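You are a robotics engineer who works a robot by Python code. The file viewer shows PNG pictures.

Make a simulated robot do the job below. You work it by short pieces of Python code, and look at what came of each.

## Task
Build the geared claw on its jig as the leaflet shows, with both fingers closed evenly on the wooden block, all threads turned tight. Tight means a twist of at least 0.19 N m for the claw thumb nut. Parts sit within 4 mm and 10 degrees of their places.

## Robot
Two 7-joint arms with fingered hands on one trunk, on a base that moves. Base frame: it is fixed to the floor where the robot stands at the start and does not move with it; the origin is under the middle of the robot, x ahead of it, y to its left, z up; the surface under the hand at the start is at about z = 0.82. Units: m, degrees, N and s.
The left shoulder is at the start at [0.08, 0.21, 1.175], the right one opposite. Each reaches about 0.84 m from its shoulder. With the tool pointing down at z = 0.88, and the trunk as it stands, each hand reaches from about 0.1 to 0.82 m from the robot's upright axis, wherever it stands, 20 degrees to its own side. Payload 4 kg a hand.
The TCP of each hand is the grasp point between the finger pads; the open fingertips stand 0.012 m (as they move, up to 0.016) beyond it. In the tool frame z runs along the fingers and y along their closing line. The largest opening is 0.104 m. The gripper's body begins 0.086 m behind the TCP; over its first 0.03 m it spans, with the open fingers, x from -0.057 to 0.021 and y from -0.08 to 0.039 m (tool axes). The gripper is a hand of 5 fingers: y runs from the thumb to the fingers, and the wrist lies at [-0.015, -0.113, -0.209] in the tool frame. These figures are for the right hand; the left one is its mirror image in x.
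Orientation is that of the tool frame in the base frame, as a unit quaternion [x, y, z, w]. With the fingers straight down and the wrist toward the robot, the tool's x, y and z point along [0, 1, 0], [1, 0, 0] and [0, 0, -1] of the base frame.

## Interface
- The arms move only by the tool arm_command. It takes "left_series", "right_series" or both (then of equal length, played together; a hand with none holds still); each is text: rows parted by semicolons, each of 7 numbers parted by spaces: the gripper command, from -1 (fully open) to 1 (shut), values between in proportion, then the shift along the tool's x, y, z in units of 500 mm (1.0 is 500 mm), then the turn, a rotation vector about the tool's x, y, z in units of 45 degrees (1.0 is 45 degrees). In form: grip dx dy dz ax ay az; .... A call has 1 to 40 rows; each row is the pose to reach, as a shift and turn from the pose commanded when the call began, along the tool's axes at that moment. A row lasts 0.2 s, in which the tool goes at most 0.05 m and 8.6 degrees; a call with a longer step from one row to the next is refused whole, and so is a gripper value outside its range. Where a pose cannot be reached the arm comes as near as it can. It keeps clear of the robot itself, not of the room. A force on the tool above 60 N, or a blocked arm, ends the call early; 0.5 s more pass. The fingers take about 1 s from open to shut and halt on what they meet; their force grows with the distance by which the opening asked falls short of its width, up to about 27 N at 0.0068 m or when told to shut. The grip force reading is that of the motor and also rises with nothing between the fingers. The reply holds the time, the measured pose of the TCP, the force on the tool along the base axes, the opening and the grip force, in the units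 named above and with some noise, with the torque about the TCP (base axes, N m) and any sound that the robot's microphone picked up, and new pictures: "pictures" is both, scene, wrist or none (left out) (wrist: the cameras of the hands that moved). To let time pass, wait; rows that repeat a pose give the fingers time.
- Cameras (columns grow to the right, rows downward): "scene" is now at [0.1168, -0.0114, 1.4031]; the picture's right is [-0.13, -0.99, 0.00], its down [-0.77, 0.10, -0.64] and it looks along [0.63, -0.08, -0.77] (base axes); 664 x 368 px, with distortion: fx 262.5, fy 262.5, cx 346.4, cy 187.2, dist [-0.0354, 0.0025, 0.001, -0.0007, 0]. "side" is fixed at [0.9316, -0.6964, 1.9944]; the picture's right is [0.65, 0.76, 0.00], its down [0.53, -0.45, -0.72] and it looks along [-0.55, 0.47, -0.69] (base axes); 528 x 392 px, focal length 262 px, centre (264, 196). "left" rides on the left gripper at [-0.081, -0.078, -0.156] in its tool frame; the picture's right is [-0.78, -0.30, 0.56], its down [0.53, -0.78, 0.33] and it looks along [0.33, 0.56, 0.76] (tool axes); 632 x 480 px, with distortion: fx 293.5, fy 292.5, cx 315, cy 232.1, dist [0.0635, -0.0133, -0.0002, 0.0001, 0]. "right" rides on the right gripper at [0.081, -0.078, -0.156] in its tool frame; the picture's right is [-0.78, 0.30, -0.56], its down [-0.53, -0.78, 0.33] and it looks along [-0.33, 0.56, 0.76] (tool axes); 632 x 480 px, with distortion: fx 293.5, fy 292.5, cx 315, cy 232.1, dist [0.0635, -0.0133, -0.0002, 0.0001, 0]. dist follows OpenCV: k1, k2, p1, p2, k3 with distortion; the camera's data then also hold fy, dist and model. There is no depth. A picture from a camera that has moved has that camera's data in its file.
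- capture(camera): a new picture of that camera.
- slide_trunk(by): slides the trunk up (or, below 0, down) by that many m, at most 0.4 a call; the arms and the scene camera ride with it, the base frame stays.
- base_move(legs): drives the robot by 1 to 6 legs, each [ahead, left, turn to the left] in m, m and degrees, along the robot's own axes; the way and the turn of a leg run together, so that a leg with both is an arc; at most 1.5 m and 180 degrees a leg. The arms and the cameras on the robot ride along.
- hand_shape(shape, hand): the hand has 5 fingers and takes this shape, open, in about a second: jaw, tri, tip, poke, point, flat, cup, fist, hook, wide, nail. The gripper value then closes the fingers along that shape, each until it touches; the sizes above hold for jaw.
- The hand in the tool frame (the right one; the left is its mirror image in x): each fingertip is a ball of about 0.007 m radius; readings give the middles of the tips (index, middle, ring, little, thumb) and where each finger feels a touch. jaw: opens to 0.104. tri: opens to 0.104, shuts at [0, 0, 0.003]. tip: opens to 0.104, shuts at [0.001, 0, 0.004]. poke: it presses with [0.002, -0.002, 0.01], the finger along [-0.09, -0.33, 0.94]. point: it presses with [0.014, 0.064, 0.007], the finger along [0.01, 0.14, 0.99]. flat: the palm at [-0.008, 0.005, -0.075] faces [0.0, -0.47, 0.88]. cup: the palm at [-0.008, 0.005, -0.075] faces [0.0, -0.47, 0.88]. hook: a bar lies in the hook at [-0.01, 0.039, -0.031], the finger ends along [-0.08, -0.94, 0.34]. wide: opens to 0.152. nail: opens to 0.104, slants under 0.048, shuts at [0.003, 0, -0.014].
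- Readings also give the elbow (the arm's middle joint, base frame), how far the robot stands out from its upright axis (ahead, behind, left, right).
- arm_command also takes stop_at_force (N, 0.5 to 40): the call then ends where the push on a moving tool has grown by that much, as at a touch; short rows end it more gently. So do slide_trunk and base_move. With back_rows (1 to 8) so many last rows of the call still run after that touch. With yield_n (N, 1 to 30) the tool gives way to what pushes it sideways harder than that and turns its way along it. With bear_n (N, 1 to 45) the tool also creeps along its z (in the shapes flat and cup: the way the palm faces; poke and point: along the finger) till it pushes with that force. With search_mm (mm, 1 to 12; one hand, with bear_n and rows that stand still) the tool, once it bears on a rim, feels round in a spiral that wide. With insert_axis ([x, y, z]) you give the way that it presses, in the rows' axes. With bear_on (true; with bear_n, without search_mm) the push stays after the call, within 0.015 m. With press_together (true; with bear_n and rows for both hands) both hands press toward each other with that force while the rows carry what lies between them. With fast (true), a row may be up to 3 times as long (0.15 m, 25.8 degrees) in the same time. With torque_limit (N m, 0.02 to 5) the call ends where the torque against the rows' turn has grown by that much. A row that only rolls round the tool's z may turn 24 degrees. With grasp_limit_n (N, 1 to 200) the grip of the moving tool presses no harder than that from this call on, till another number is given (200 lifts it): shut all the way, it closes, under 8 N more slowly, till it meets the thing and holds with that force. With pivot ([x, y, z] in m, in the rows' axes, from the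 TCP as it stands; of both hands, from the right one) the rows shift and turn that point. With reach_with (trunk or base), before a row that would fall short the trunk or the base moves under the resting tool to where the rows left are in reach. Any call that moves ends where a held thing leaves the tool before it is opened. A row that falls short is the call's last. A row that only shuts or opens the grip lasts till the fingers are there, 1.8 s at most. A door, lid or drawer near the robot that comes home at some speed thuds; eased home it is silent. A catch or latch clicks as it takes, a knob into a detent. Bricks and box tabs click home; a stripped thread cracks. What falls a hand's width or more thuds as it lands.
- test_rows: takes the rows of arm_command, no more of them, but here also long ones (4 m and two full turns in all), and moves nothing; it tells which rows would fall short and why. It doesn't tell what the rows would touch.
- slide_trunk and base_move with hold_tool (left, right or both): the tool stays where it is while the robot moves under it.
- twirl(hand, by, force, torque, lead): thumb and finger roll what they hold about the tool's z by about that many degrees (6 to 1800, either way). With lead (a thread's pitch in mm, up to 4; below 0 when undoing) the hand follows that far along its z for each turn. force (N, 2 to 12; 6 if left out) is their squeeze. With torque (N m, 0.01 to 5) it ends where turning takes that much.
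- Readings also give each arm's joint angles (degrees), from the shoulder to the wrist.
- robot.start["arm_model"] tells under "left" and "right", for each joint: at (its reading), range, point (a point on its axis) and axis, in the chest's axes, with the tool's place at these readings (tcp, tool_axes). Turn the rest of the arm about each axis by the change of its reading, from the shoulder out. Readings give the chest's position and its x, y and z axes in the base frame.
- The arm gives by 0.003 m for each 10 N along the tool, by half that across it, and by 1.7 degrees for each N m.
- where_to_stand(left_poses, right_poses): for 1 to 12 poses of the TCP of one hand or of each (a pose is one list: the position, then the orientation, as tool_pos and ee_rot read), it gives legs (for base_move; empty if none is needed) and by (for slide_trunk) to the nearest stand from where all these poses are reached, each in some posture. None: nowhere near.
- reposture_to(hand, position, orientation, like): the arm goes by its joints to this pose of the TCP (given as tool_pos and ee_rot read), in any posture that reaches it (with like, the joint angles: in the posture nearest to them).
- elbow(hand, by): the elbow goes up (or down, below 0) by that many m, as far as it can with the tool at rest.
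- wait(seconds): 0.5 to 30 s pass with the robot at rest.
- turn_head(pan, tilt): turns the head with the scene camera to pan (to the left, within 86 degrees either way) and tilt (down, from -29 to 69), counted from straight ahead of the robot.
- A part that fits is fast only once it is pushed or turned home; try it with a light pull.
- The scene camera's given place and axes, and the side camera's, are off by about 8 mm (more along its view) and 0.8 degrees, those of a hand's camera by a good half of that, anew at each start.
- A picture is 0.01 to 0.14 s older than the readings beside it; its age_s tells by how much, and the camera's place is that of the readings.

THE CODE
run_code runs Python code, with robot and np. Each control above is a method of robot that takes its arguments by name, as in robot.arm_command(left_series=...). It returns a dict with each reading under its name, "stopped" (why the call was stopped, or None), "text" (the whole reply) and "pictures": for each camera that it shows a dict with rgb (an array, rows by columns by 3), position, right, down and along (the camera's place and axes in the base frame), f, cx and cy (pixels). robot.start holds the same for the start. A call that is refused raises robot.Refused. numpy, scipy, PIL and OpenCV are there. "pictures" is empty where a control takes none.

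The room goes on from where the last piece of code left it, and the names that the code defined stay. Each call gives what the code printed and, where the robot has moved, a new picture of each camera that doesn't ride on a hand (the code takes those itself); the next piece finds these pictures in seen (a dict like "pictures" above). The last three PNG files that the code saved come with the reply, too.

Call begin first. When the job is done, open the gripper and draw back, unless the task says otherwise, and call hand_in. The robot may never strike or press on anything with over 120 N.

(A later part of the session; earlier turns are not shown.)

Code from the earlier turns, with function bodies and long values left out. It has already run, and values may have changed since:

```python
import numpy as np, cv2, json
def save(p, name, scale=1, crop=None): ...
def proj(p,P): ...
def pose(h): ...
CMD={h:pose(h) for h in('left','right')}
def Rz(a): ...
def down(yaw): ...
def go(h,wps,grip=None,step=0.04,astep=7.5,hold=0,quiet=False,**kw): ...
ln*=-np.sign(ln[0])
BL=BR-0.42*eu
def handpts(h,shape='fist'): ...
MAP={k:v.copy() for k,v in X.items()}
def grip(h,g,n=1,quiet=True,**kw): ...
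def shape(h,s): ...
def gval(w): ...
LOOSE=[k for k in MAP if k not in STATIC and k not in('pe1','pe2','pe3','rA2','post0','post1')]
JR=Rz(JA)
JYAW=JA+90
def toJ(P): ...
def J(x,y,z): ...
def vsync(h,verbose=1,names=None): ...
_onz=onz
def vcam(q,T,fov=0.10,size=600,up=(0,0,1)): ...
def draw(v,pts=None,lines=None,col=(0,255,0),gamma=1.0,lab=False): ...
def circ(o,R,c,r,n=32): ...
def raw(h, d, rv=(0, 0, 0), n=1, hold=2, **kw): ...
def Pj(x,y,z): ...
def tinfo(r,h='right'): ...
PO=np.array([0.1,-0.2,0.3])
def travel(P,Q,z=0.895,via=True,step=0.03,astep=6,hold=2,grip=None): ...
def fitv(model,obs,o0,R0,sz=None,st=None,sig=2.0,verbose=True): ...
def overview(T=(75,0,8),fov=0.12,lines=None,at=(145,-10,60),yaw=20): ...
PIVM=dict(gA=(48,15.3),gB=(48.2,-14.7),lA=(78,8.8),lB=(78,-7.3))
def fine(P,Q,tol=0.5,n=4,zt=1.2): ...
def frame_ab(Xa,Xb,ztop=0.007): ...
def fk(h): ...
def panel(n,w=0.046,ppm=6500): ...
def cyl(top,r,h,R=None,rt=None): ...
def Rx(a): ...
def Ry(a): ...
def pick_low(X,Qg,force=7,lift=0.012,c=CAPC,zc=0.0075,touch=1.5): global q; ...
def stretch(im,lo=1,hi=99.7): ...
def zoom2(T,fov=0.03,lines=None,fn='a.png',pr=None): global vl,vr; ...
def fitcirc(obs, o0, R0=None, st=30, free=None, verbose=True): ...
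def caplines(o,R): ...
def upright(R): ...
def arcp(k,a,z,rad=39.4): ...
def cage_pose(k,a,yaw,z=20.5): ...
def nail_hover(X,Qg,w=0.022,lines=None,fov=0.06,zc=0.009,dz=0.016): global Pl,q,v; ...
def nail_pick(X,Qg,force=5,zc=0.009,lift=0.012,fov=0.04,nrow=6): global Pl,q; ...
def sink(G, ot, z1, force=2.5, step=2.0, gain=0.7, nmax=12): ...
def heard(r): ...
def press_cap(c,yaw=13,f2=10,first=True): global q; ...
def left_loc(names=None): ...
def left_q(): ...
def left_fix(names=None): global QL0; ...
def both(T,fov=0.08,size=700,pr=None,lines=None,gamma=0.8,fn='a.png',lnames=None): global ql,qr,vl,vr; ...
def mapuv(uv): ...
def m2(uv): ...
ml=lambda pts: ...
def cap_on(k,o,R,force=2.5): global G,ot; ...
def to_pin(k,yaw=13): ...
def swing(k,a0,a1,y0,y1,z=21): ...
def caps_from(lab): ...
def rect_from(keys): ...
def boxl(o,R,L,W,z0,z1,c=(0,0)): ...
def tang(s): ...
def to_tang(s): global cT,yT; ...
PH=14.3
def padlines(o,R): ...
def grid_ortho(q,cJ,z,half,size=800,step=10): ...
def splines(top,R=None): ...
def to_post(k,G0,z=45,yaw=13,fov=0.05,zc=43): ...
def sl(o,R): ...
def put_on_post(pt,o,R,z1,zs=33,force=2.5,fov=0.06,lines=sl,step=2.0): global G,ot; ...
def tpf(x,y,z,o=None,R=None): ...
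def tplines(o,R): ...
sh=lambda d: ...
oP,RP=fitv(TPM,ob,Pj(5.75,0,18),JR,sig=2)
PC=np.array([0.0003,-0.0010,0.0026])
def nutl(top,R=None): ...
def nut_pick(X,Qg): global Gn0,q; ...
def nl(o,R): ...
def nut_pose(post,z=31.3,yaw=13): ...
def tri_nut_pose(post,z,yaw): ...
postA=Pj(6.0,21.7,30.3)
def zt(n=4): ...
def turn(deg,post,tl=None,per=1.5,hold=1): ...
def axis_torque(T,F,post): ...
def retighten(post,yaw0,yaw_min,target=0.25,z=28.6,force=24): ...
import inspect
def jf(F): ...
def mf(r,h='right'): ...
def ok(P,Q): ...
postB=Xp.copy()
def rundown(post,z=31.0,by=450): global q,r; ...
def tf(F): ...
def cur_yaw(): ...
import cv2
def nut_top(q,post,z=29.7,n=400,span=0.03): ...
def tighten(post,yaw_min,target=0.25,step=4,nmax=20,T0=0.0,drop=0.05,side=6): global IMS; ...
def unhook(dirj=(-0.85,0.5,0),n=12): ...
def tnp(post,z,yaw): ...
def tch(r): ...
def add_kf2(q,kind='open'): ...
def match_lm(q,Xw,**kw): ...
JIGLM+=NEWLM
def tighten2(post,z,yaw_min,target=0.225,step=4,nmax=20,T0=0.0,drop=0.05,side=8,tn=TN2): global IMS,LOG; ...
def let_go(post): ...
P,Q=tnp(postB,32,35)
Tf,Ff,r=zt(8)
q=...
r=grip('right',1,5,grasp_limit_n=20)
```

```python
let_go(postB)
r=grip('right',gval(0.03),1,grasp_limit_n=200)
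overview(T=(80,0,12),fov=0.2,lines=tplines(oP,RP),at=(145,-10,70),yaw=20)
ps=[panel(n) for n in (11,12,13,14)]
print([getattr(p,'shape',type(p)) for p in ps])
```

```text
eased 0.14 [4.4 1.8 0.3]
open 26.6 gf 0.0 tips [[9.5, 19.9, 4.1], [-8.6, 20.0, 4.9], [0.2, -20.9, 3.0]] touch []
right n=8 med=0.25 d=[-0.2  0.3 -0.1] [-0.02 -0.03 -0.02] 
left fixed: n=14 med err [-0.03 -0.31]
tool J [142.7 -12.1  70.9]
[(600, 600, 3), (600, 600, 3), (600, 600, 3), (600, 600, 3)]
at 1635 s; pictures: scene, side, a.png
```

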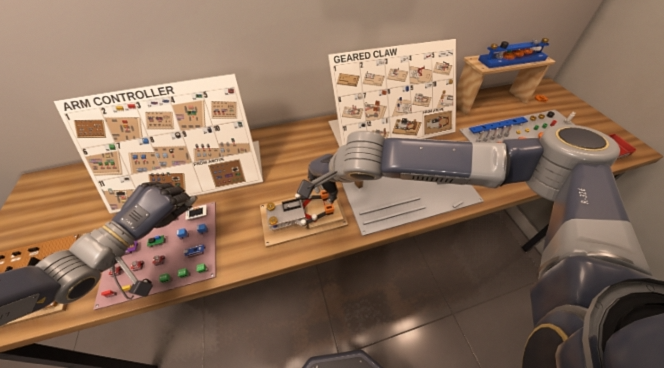

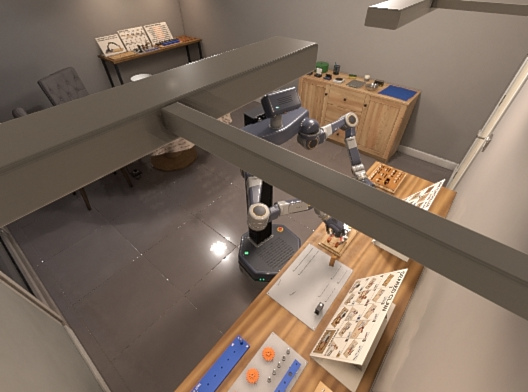

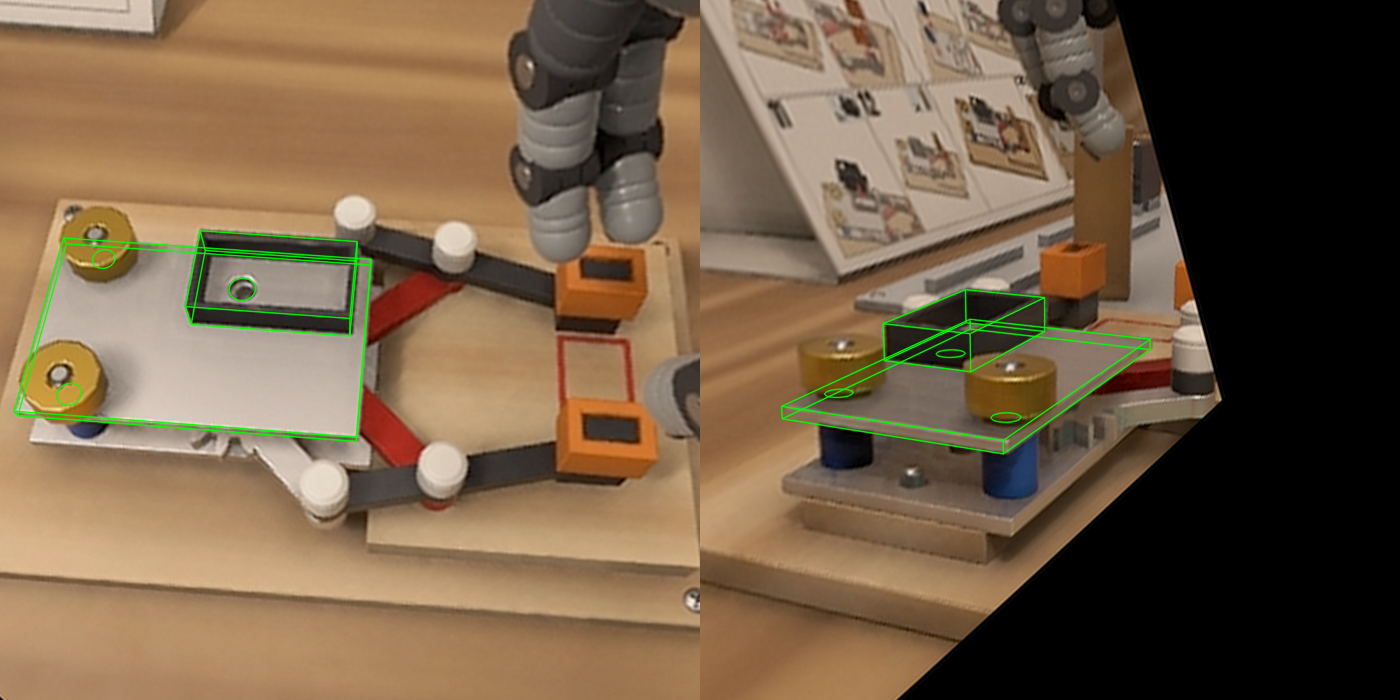

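```python
save(np.vstack([np.hstack(ps[:2]),np.hstack(ps[2:])]),'a.png')
print({k:np.round(MAP[k]*1000,1).tolist() for k in MAP if k.startswith(('sv','bk'))})
```

```text
{'bk0': [601.5, 37.9, 901.3], 'bk1': [608.0, 26.5, 900.8], 'bk2': [586.6, 15.5, 900.8], 'bk3': [580.5, 27.4, 900.7], 'sv_a': [712.0, -177.3, 869.5], 'sv_b': [718.8, -216.4, 870.3], 'sv_c': [699.1, -219.7, 869.7], 'sv_d': [691.8, -181.1, 869.5], 'sv_dot': [703.6, -188.4, 870.8]}
at 1635 s; pictures: a.png
```

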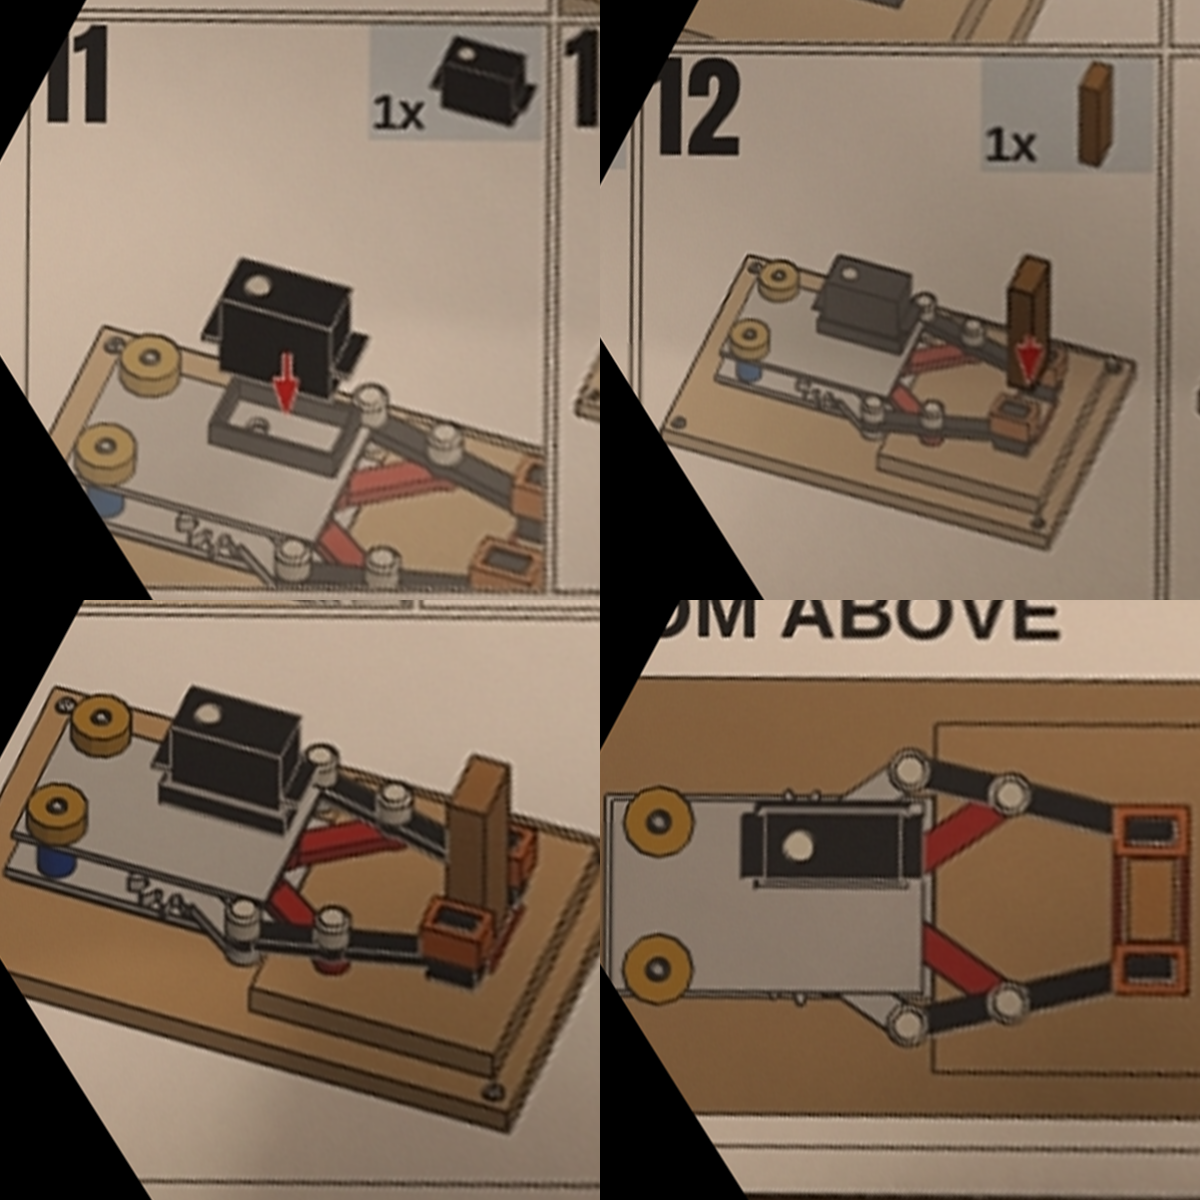

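```python
print({k:np.round(toJ(MAP[k])-PO,1).tolist() for k in ('rr0','rr1','rr2','rr3')}, PO, PH)
def ortho(q,z,x0,x1,y0,y1,ppm=12,grid=5):
    xs=np.arange(x0,x1,1/ppm)+0.5/ppm; ys=np.arange(y1,y0,-1/ppm)-0.5/ppm
    gx,gy=np.meshgrid(xs,ys); W=Pj(0,0,0)+JR.apply(np.c_[gx.ravel(),gy.ravel(),np.full(gx.size,z)]/1000)
    uv=proj(q,W).astype(np.float32).reshape(*gx.shape,2)
    im=cv2.remap(np.ascontiguousarray(q['rgb']),uv[...,0],uv[...,1],cv2.INTER_CUBIC); im=np.ascontiguousarray(stretch(im))
    for x in range(int(np.ceil(x0/grid))*grid,int(x1),grid):
        for y in range(int(np.ceil(y0/grid))*grid,int(y1),grid):
            u,v=int((x-x0)*ppm),int((y1-y)*ppm); cv2.circle(im,(u,v),1 if (x%10 or y%10) else 2,(0,255,0),-1)
    for x in range(int(np.ceil(x0/10))*10,int(x1),10): cv2.putText(im,str(x),(int((x-x0)*ppm)-12,12),0,0.45,(0,255,255),1)
    for y in range(int(np.ceil(y0/10))*10,int(y1),10): cv2.putText(im,str(y),(2,int((y1-y)*ppm)+4),0,0.45,(0,255,255),1)
    return im
go('right',[(Pj(195,15,85),down(JYAW+10))],hold=3,quiet=True,step=0.02,astep=5)
q=vsync('right',names=JIGLM,verbose=2)
zr=(toJ(MAP['rr0'])-PO)[2]
save(np.hstack([ortho(q,26.8,125,180,-42,42),ortho(q,zr,125,180,-42,42)]),'a.png')
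```

```text
{'rr0': [141.8, 16.6, 0.0], 'rr1': [163.8, 17.0, 0.1], 'rr2': [164.0, -15.3, -0.1], 'rr3': [142.0, -15.3, -0.1]} [ 0.1 -0.2  0.3] 14.3
right n=10 med=0.39 d=[ 0.5  0.1 -0. ] [-0.05 -0.03 -0.01] {'jNR': 0.2, 'pl3': 0.3, 'rr0': 1.3, 'rr2': 0.8, 'rr3': 0.5, 'jcFL': 0.2, 'L15': 0.1, 'L18': 0.7, 'L19': 0.9, 'L21': 0.1}
at 1637 s; pictures: scene, side, a.png
```

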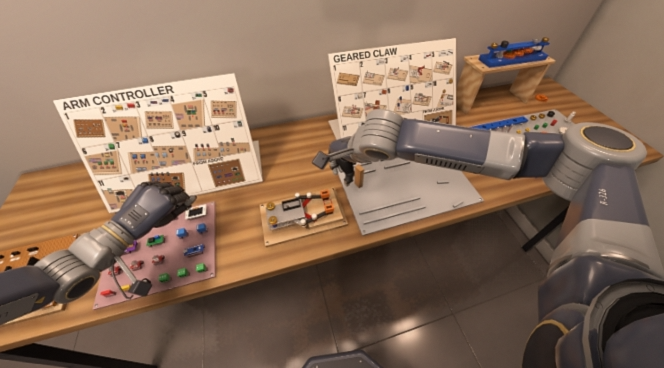

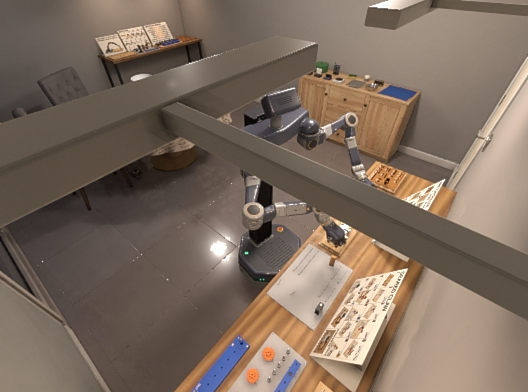

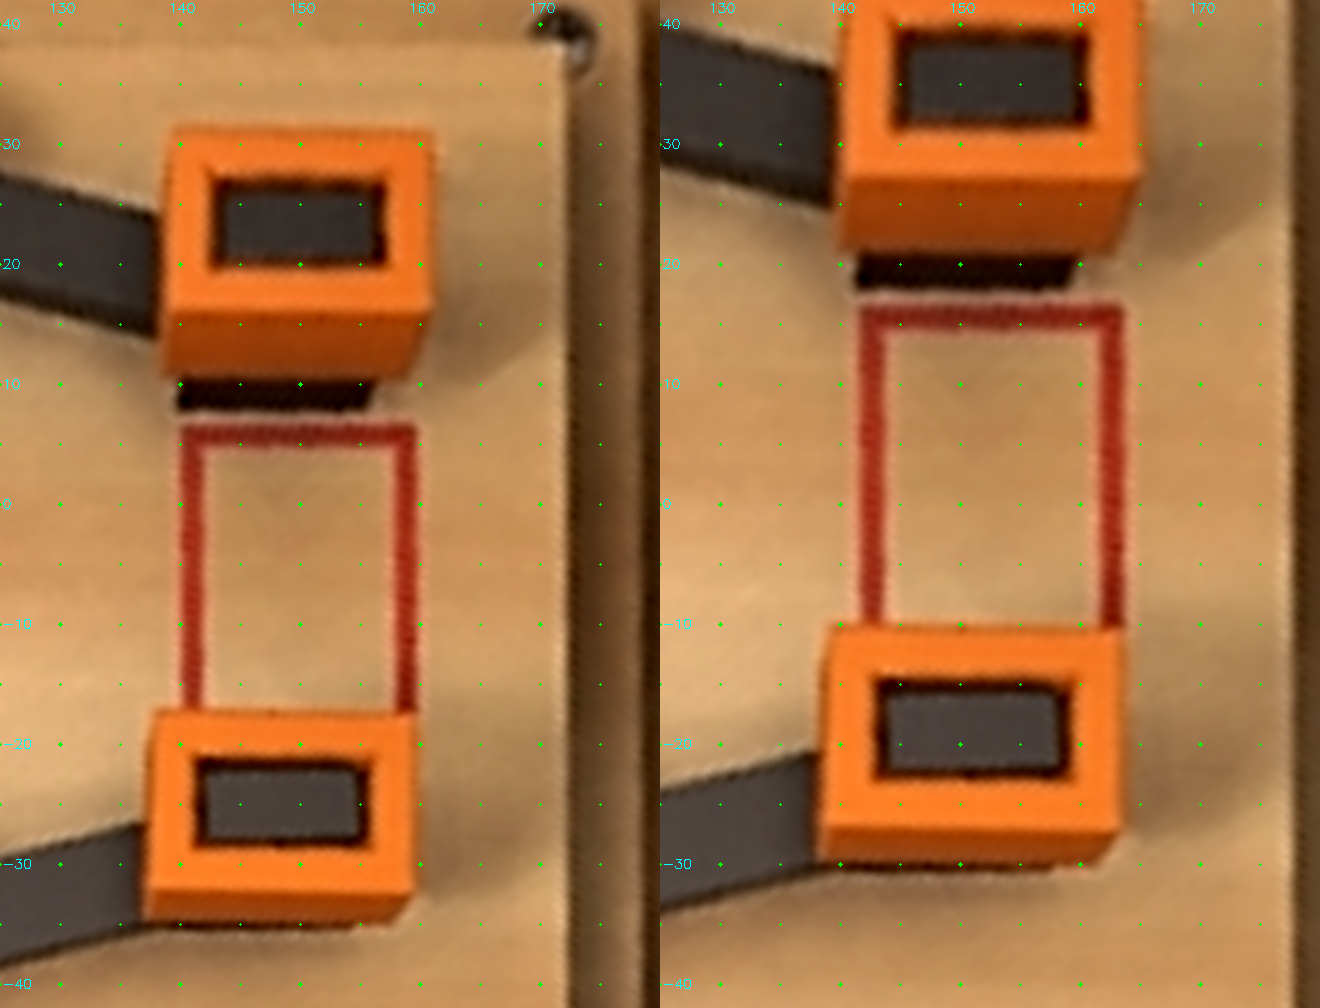

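```python
ortho2=ortho
shape('right','tip'); grip('right',gval(0.022),3)
Q=down(JYAW+0)
def padpose(x,y,z): return Pj(x,y,z)-Q.apply([PC[0],PC[1],0])
go('right',[(padpose(151,23.6,60),Q),(padpose(151,23.6,42),Q)],hold=2,quiet=True,step=0.015,astep=5)
q=fine(padpose(151,23.6,40),Q,tol=0.7,n=3)
r=raw('right',np.array([0,0,-0.013]),n=10,hold=0,stop_at_force=2); print(r['stopped'],tinfo(r))
q=vsync('right',names=JIGLM,verbose=2); print(np.round(toJ(CMD['right'][0])-PO,1))
ql=left_q()
save(np.hstack([ortho2(q,26.8,125,180,-12,46),draw(vcam(ql,J(150,15,22),0.09,696),gamma=0.8)]),'a.png')
```

```text
fine [ 0.3  0.1 -0.5] 1
None open 22.2 gf 0.0 tips [[0.9, 19.6, 4.3], [-9.3, -3.9, -47.4], [-0.2, -19.7, 2.8]] touch []
right n=12 med=0.31 d=[-0.1  1.5 -0.3] [-0.   -0.06 -0.03] {'jFL': 0.7, 'jNR': 0.1, 'pl3': 0.3, 'jcFL': 0.3, 'L10': 0.3, 'L12': 0.3, 'L13': 0.3, 'L14': 0.3, 'L15': 0.1, 'L16': 0.5, 'L18': 0.4, 'L21': 0.3}
[151.5  24.4  28.6]
left fixed: n=7 med err [-0.13 -0.22]
at 1645 s; pictures: scene, side, a.png
```

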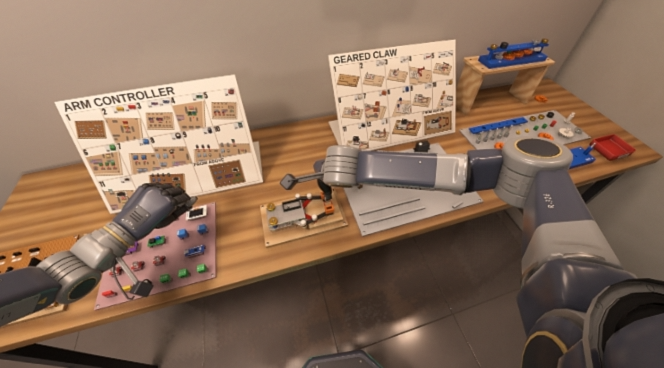

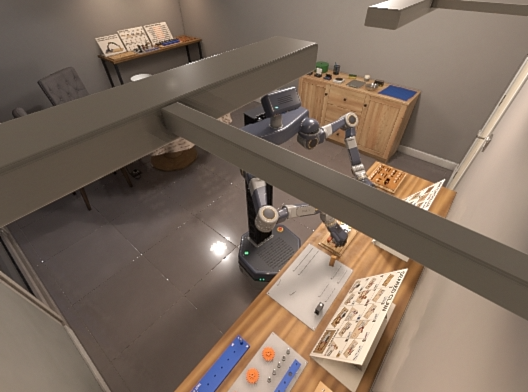

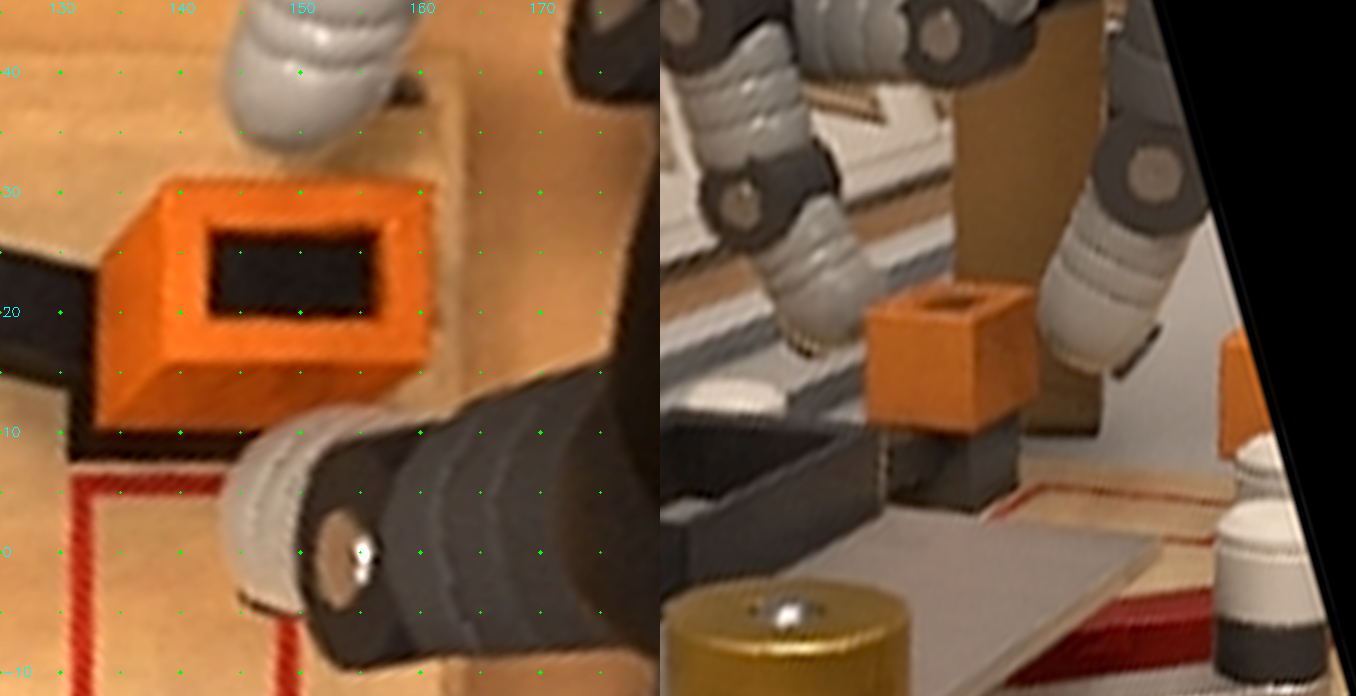

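```python
from scipy import ndimage as ndi
def pad_meas(q,c,z=26.8,ppm=8):
    x0,x1,y0,y1=c[0]-16,c[0]+16,c[1]-12,c[1]+12
    xs=np.arange(x0,x1,1/ppm)+0.5/ppm; ys=np.arange(y1,y0,-1/ppm)-0.5/ppm
    gx,gy=np.meshgrid(xs,ys); W=Pj(0,0,0)+JR.apply(np.c_[gx.ravel(),gy.ravel(),np.full(gx.size,z)]/1000)
    uv=proj(q,W).astype(np.float32).reshape(*gx.shape,2)
    im=cv2.remap(np.ascontiguousarray(q['rgb']),uv[...,0],uv[...,1],cv2.INTER_CUBIC).astype(float)
    s=im[...,0]-im[...,2]; m=s<0.5*np.percentile(s,85)
    lab,n=ndi.label(m); best=None
    for i in range(1,n+1):
        k=lab==i; a=k.sum()/ppm**2
        if 70<a<150 and not(k[0].any() or k[-1].any() or k[:,0].any() or k[:,-1].any()):
            x,y=gx[k],gy[k]; C=np.cov(x,y); ang=0.5*np.degrees(np.arctan2(2*C[0,1],C[0,0]-C[1,1])); best=(round(x.mean(),2),round(y.mean(),2),round(ang,1),round(a))
    return best
print(pad_meas(q,(150,23.6)))
r=raw('right',JR.apply([0.0008,-0.0035,-0.0025]),n=6,hold=2)
for i in range(9):
    q=vsync('right',names=JIGLM,verbose=0); m=pad_meas(q,(151,22)); print(np.round(toJ(CMD['right'][0])-PO,1),m,tch(r),jf(mf(r)))
    if m is None or m[1]<20.3: break
    d=min(1.2,max(0.5,(m[1]-19.9)*0.6))
    r=raw('right',JR.apply([0.0002,-d*1e-3,0]),n=3,hold=2)
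save(ortho2(q,26.8,125,180,-12,46),'a.png')
```

```text
(np.float64(149.5), np.float64(23.02), np.float64(0.1), 93)
[153.   21.1  25.6] (np.float64(149.56), np.float64(23.13), np.float64(0.0), 92) [None, None, None, None, None] [-0.1 -0.2  0.1]
[152.9  21.2  25.8] (np.float64(149.45), np.float64(23.16), np.float64(-0.6), 92) [None, None, None, None, None] [ 0.2  0.4 -0.1]
[152.7  20.   24.4] (np.float64(149.38), np.float64(22.33), np.float64(-0.1), 92) [None, None, None, None, None] [ 0.1  0.5 -0. ]
[152.7  17.9  24.9] (np.float64(149.06), np.float64(20.35), np.float64(-2.3), 91) [None, None, None, None, None] [0.3 0.5 0. ]
[152.5  16.8  25.5] (np.float64(148.98), np.float64(19.61), np.float64(-2.5), 92) [None, None, None, None, None] [0.2 0.3 0.1]
at 1651 s; pictures: scene, side, a.png
```

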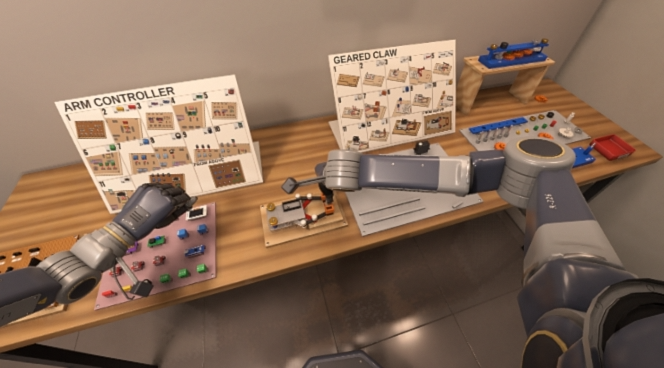

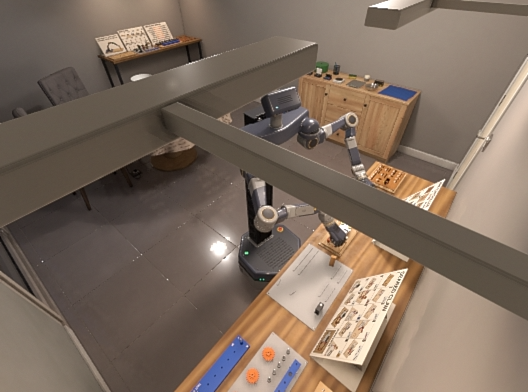

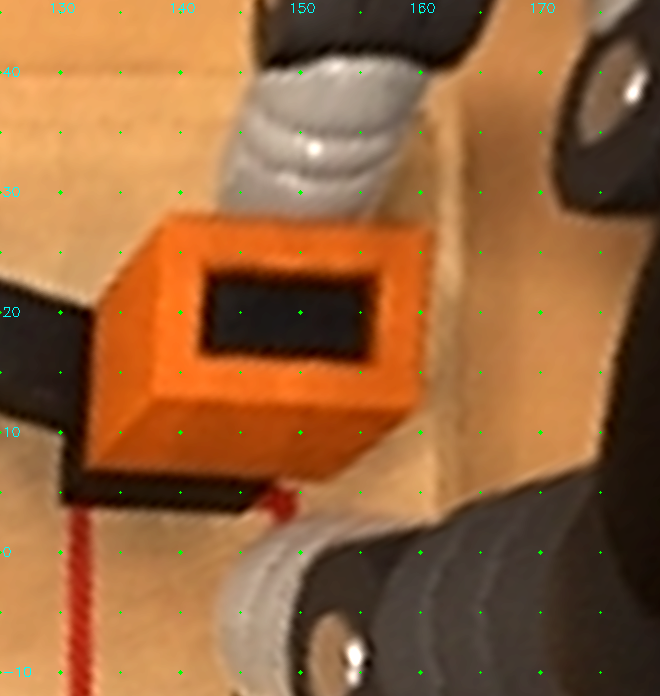

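```python
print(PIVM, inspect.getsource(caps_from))
save(ortho2(q,22.5,65,175,-50,50,ppm=10),'a.png')
```

```text
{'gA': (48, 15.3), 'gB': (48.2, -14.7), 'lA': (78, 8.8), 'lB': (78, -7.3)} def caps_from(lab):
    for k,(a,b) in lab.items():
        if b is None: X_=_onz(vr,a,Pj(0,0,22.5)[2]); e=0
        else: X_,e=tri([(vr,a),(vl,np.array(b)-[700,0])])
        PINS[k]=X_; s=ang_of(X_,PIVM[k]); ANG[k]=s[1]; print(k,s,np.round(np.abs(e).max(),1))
at 1651 s; pictures: a.png
```

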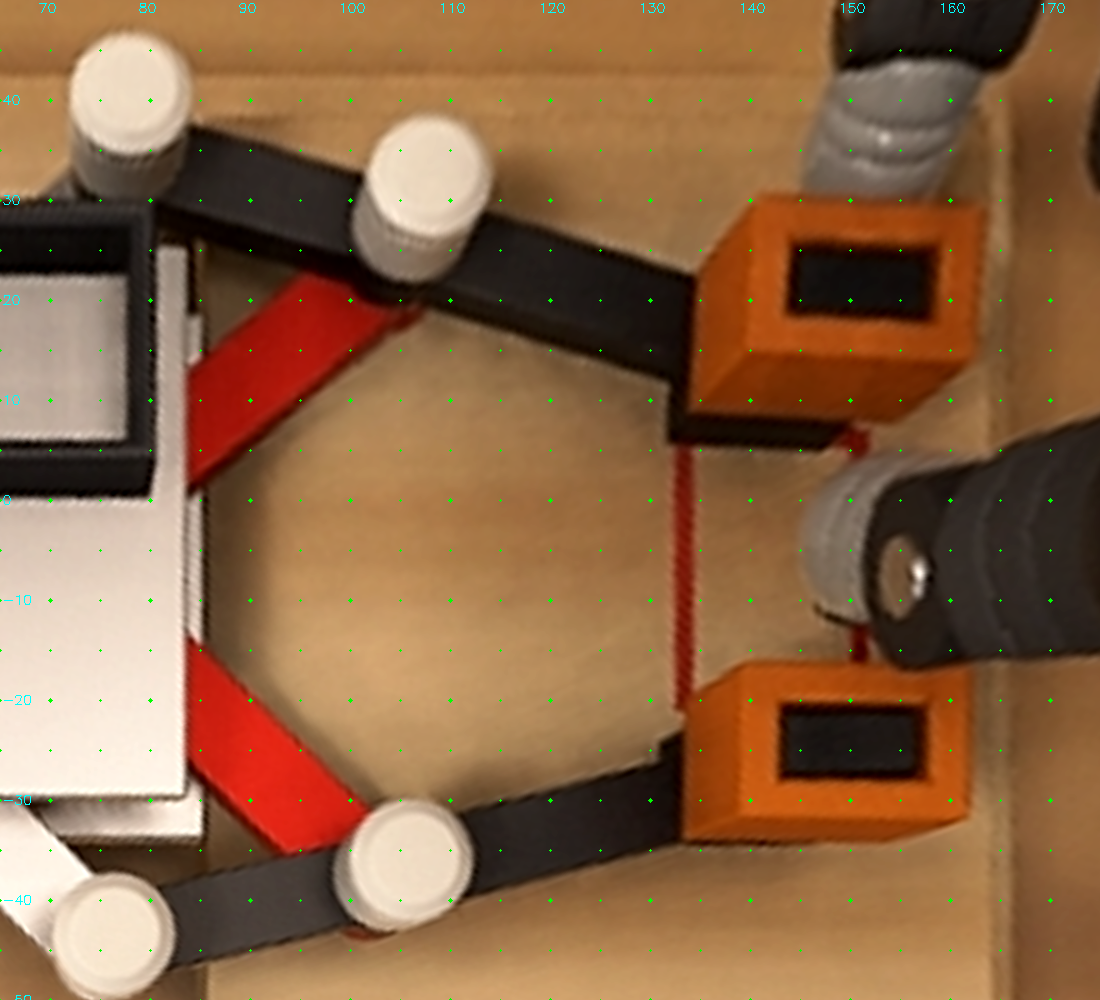

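```python
def cap_meas(q,c,z=22.5,ppm=8):
    x0,x1,y0,y1=c[0]-11,c[0]+11,c[1]-11,c[1]+11
    xs=np.arange(x0,x1,1/ppm)+0.5/ppm; ys=np.arange(y1,y0,-1/ppm)-0.5/ppm
    gx,gy=np.meshgrid(xs,ys); W=Pj(0,0,0)+JR.apply(np.c_[gx.ravel(),gy.ravel(),np.full(gx.size,z)]/1000)
    uv=proj(q,W).astype(np.float32).reshape(*gx.shape,2)
    im=cv2.remap(np.ascontiguousarray(q['rgb']),uv[...,0],uv[...,1],cv2.INTER_CUBIC).astype(np.float32)[...,2]
    rr=np.hypot(*np.meshgrid(*[np.arange(-7.5*ppm,7.5*ppm+1)/ppm]*2)); k=np.where(rr<5.4,1/np.sum(rr<5.4),0)-np.where((rr>6.2)&(rr<7.5),1/np.sum((rr>6.2)&(rr<7.5)),0)
    s=cv2.filter2D(im,-1,k.astype(np.float32),borderType=cv2.BORDER_REPLICATE); i=np.unravel_index(np.argmax(s),s.shape)
    return np.round([gx[i],gy[i]],1)
def claw_meas(q,th=(38,-43),show=True):
    out={}
    for k in('gA','lA','gB','lB'):
        a=np.radians(th[0] if k[1]=='A' else th[1]); c=np.array(PIVM[k])+39.5*np.array([np.cos(a),np.sin(a)])
        p=cap_meas(q,c); d=p-PIVM[k]; out[k]=(p.tolist(),round(float(np.degrees(np.arctan2(d[1],d[0]))),1))
    for k,c in(('pA',(151,20)),('pB',(150,-22))):
        m=pad_meas(q,c); out[k]=None if m is None else [float(x) for x in m[:3]]
    if show: print(out)
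    return out
claw_meas(q)
r=grip('right',gval(0.018),3)
for i in range(7):
    q=vsync('right',names=JIGLM,verbose=0); print(np.round(toJ(CMD['right'][0])-PO,1),tch(r),jf(mf(r))); m=claw_meas(q)
    if m['gA'][1]<35.8: break
    r=raw('right',JR.apply([0.0005,-0.0008,0]),n=3,hold=2)
save(ortho2(q,22.5,65,175,-50,50,ppm=10),'a.png')
```

```text
{'gA': ([78.1, 40.6], 40.0), 'lA': ([107.9, 32.3], 38.2), 'gB': ([76.4, -43.8], -45.9), 'lB': ([106.0, -36.2], -45.9), 'pA': [148.98, 19.61, -2.5], 'pB': [148.04, -25.17, -0.2]}
[152.5  16.8  25.5] [[1.6, 6.8, 4.6], None, None, None, [0.1, -7.9, 2.0]] [ 0.7  0.2 -0. ]
{'gA': ([80.7, 37.2], 33.8), 'lA': ([110.4, 28.2], 30.9), 'gB': ([76.9, -43.2], -44.8), 'lB': ([106.1, -36.3], -45.9), 'pA': [151.21, 14.69, -3.5], 'pB': [148.07, -25.15, -0.6]}
at 1652 s; pictures: scene, side, a.png
```

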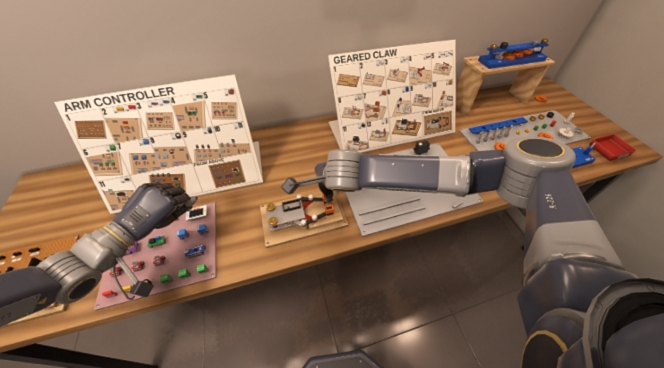

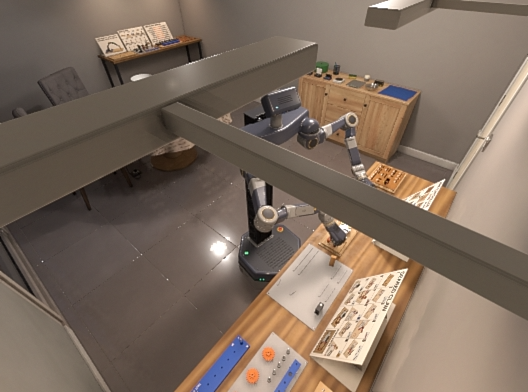

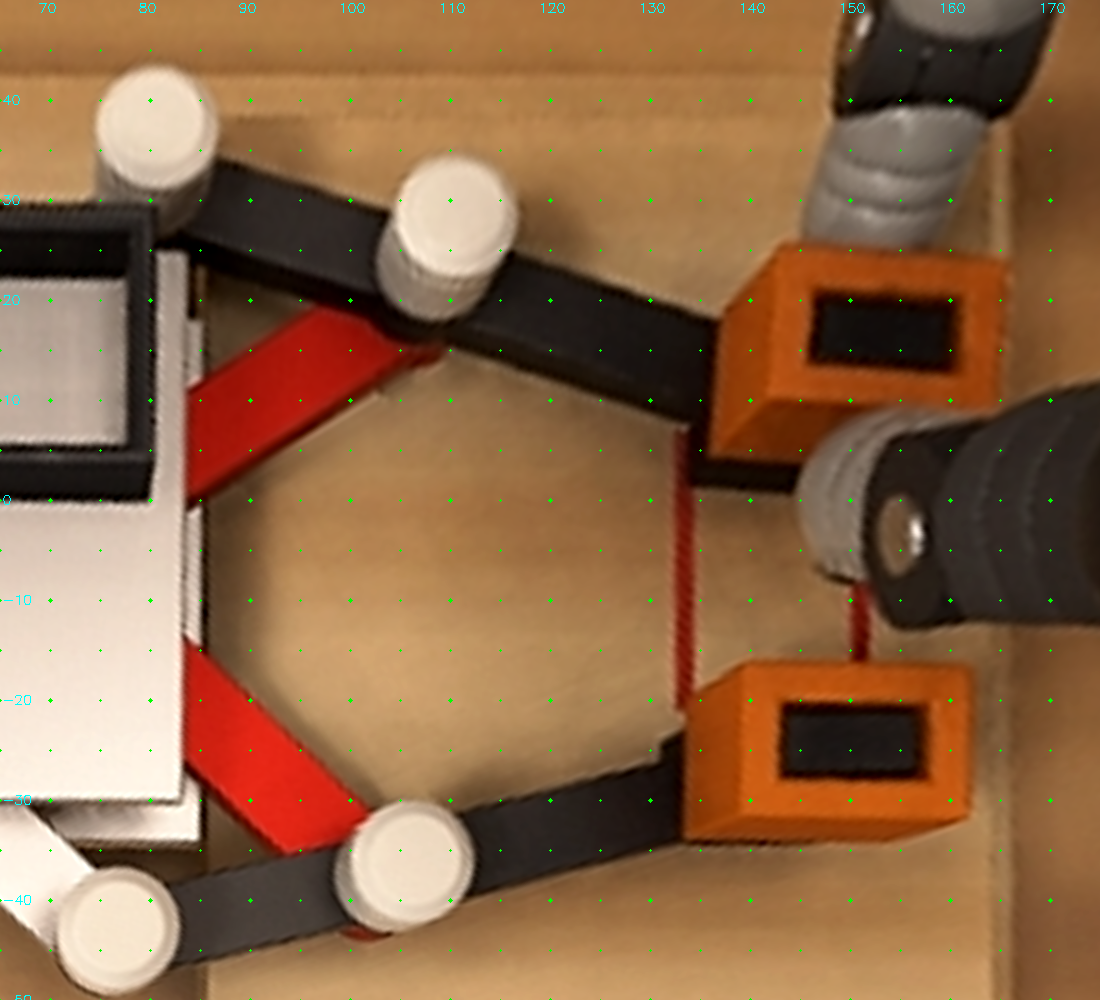

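```python
for i in range(8):
    d=min(1.6,max(0.5,(20.8-m['pA'][1])*0.6))
    r=raw('right',JR.apply([0.28*d*1e-3,d*1e-3,0]),n=3,hold=2)
    q=vsync('right',names=JIGLM,verbose=0); print(np.round(toJ(CMD['right'][0])-PO,1),tch(r),jf(mf(r))); m=claw_meas(q,(35,-45))
    if m['pA'] is None or m['pA'][1]>20.3: break
save(ortho2(q,22.5,65,175,-50,50,ppm=10),'a.png')
```

```text
[153.1  18.9  25.9] [None, None, None, None, None] [0.1 0.2 0.2]
{'gA': ([80.8, 37.0], 33.5), 'lA': ([110.4, 28.1], 30.8), 'gB': ([77.1, -43.1], -44.5), 'lB': ([106.1, -36.3], -45.9), 'pA': [152.11, 16.96, -1.6], 'pB': [148.31, -25.14, -1.0]}
[153.5  19.8  25.1] [None, None, None, None, None] [0.  0.6 0.2]
{'gA': ([80.8, 37.0], 33.5), 'lA': ([110.4, 28.4], 31.2), 'gB': ([77.1, -42.9], -44.3), 'lB': ([106.0, -36.3], -46.0), 'pA': [152.06, 17.55, -1.1], 'pB': [148.33, -25.06, -1.0]}
[153.7  20.7  25.6] [None, None, None, None, None] [ 0.2 -0.1  0.2]
{'gA': ([80.8, 37.0], 33.5), 'lA': ([110.5, 28.4], 31.1), 'gB': ([77.2, -42.9], -44.2), 'lB': ([106.1, -36.3], -45.9), 'pA': [152.27, 17.93, -2.0], 'pB': [148.33, -25.05, -0.3]}
[154.3  22.4  25.1] [None, None, None, None, None] [ 0.2  0.1 -0.1]
{'gA': ([80.9, 37.0], 33.4), 'lA': ([110.5, 29.0], 31.9), 'gB': ([77.2, -42.9], -44.2), 'lB': ([106.0, -36.3], -46.0), 'pA': [152.53, 19.44, -0.4], 'pB': [148.29, -25.14, -0.5]}
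[154.6  23.2  25.7] [None, None, None, None, None] [-0.1 -0.1  0.3]
{'gA': ([80.8, 37.1], 33.6), 'lA': ([110.5, 29.4], 32.4), 'gB': ([77.2, -42.8], -44.1), 'lB': ([106.0, -36.3], -46.0), 'pA': [152.81, 20.41, -0.1], 'pB': [148.43, -25.04, -1.3]}
at 1658 s; pictures: scene, side, a.png
```

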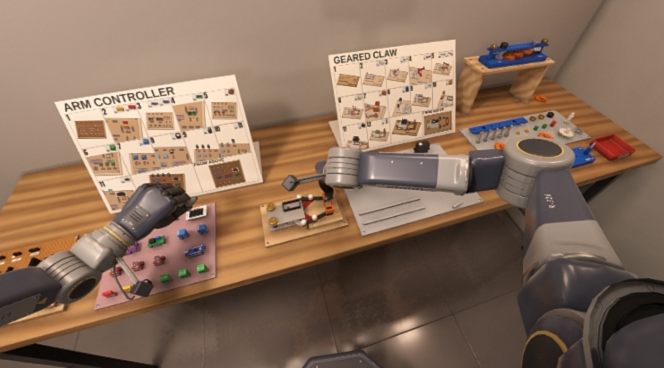

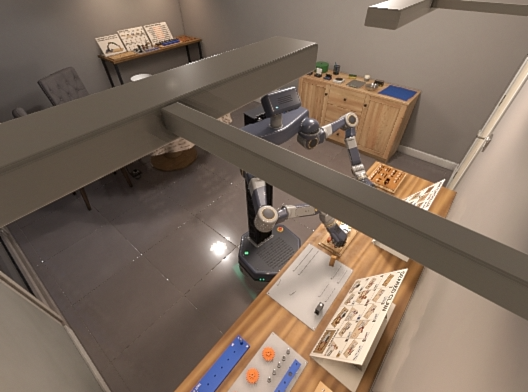

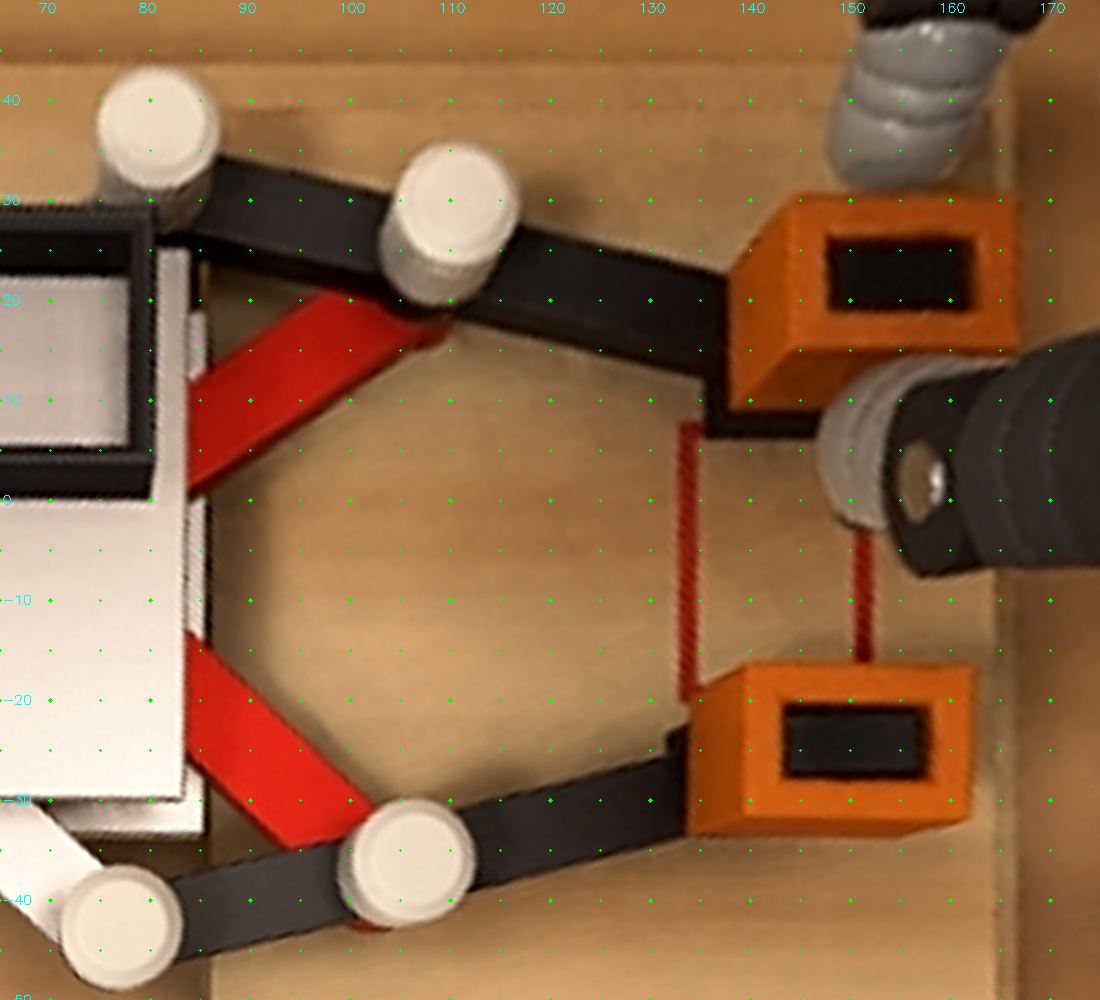

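```python
r=grip('right',gval(0.026),2); CMD['right']=pose('right')
r=raw('right',np.array([0,0,0.008]),n=4,hold=0); r=raw('right',np.array([0,0,0.05]),n=4,hold=1); CMD['right']=pose('right')
q=vsync('right',names=JIGLM,verbose=0); m=claw_meas(q,(35,-45))
SVC=np.mean([MAP[k] for k in('sv_a','sv_b','sv_c','sv_d')],0); print(SVC)
r=travel(np.r_[SVC[:2]+[-0.01,0.0],0.95],down(10),z=0.945,via=False)
q=vsync('right',verbose=2)
v=vcam(q,SVC-[0,0,0.015],0.12,900); save(draw(v,{k:MAP[k] for k in LOOSE},gamma=0.6),'a.png')
```

```text
{'gA': ([80.9, 37.1], 33.5), 'lA': ([110.7, 29.5], 32.3), 'gB': ([77.2, -42.8], -44.1), 'lB': ([106.0, -36.3], -46.0), 'pA': [152.72, 19.79, -0.5], 'pB': [148.48, -25.07, -0.3]}
[ 0.7054 -0.1986  0.8697]
right n=15 med=0.16 d=[ 0.9 -0.2  0.1] [-0.03 -0.    0.03] {'L1': 0.1, 'L2': 0.2, 'L5': 0.4, 'L8': 0.2, 'L9': 0.1, 'L10': 0.4, 'L12': 0.3, 'L14': 0.1, 'L16': 0.1, 'L18': 0.0, 'L19': 0.2, 'L20': 0.1, 'sv_a': 0.3, 'sv_b': 0.3, 'sv_dot': 0.1}
at 1665 s; pictures: scene, side, a.png
```

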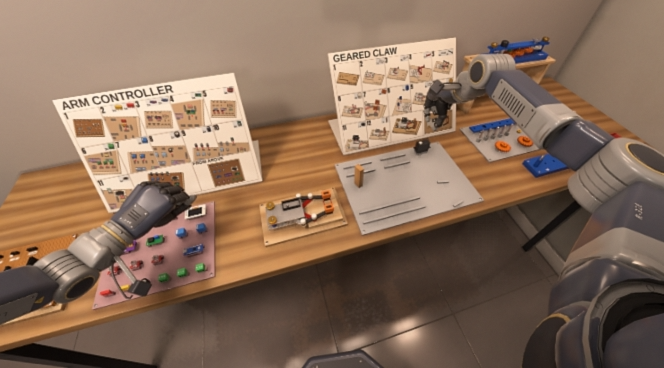

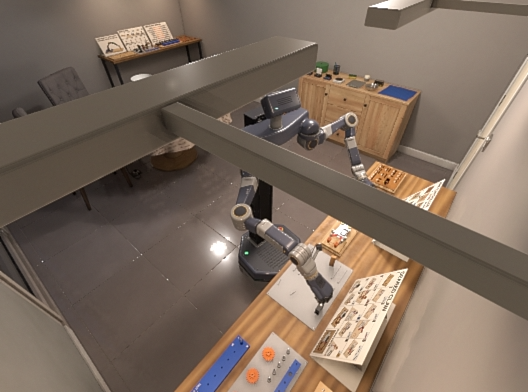

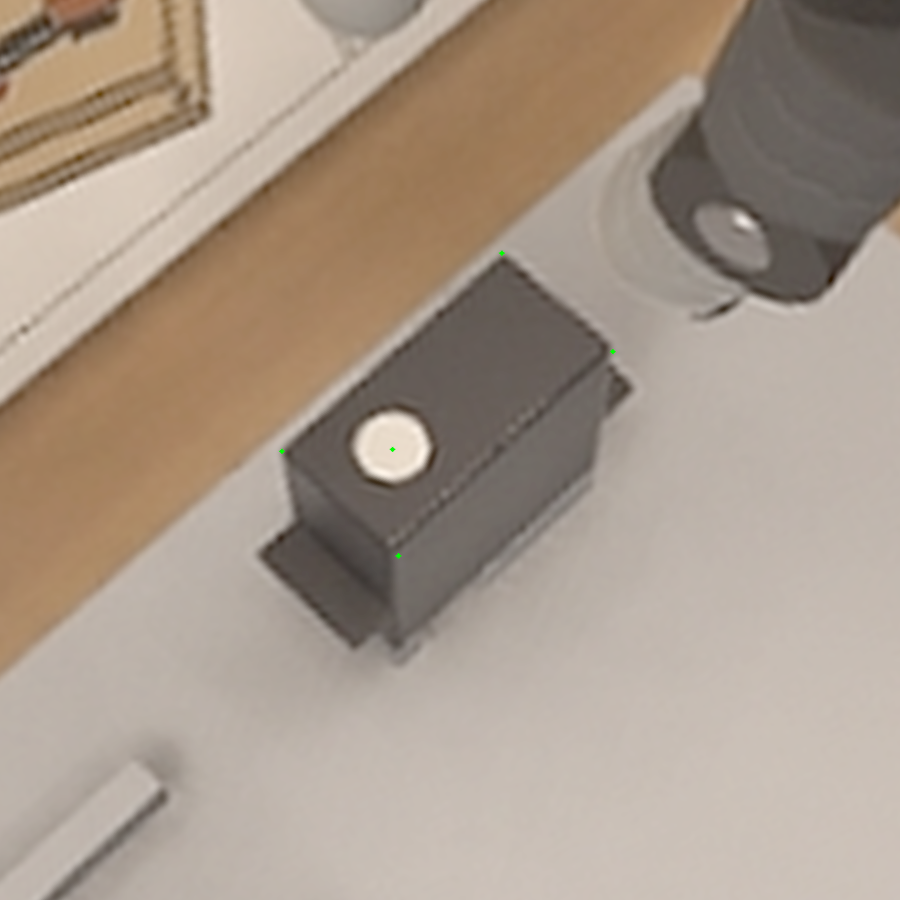

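```python
SVM={'a':(-20,10,0),'b':(20,10,0),'c':(20,-10,0),'d':(-20,-10,0)}
v1=v; lab1={'a':(283,453),'b':(502,256),'c':(612,350),'d':(392,543)}
oS,RS=fitv(SVM,[(v1,lab1)],SVC,JR,sz=0.0005,st=0.3)
print(oS, np.round(RS.inv().apply(_onz(v1,(392,447),0.8705)-oS)*1000,1))
ys=(RS*JR.inv()).as_euler('ZYX',degrees=True)[0]+JYAW; Qg=down(ys); print(ys)
Pg=oS-[0,0,0.008]
W=Pg+Qg.apply(handpts('right','open')); print('leaflet gap',((W-BL)@ln).min(), BL, ln)
for w in (0.03,): print('finger knuckle gap',((Pg+Qg.apply([[0.01,0.05,-0.04],[-0.05,0.05,-0.05],[0.02,0.06,-0.09],[-0.058,0.05,-0.1]])-BL)@ln))
shape('right','tri'); grip('right',gval(0.034),3)
r=go('right',[(Pg+[0,0,0.04],Qg)],hold=2,quiet=True,step=0.015)
q=vsync('right',verbose=2)
def svlines(o,R,H=32): return boxl(o,R,40,20,0,-H)+[circ(o,R,(-10,0,0.8),4.5)]
v2=vcam(q,oS-[0,0,0.015],0.1,900); save(draw(v2,None,svlines(oS,RS),gamma=0.6),'a.png')
```

```text
fit P [498.2 126.9  27.4] ypr [ 0.3  0.1 -0.1] sd [0.3 0.2 0.5] [0.3 0.3 0.4] res [-2, -2, 0, -1, 2, -1, 1, 11]
[ 0.7057 -0.1987  0.8694] [-10.2   0.    1.1]
9.958212596872432
leaflet gap 0.003831546864648991 [0.7221 0.0538 0.82  ] [-0.8509 -0.153   0.5025]
finger knuckle gap [0.0503 0.0555 0.0667 0.0807]
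right n=16 med=0.18 d=[ 0.1 -0.5  1.3] [0.02 0.01 0.01] {'L1': 0.0, 'L2': 0.5, 'L5': 0.2, 'L8': 0.1, 'L9': 0.2, 'L10': 0.1, 'L12': 0.4, 'L14': 0.1, 'L16': 0.1, 'L18': 0.1, 'L19': 0.2, 'L20': 0.2, 'sv_a': 0.2, 'sv_b': 0.2, 'sv_d': 1.1, 'sv_dot': 0.2}
at 1669 s; pictures: scene, side, a.png
```

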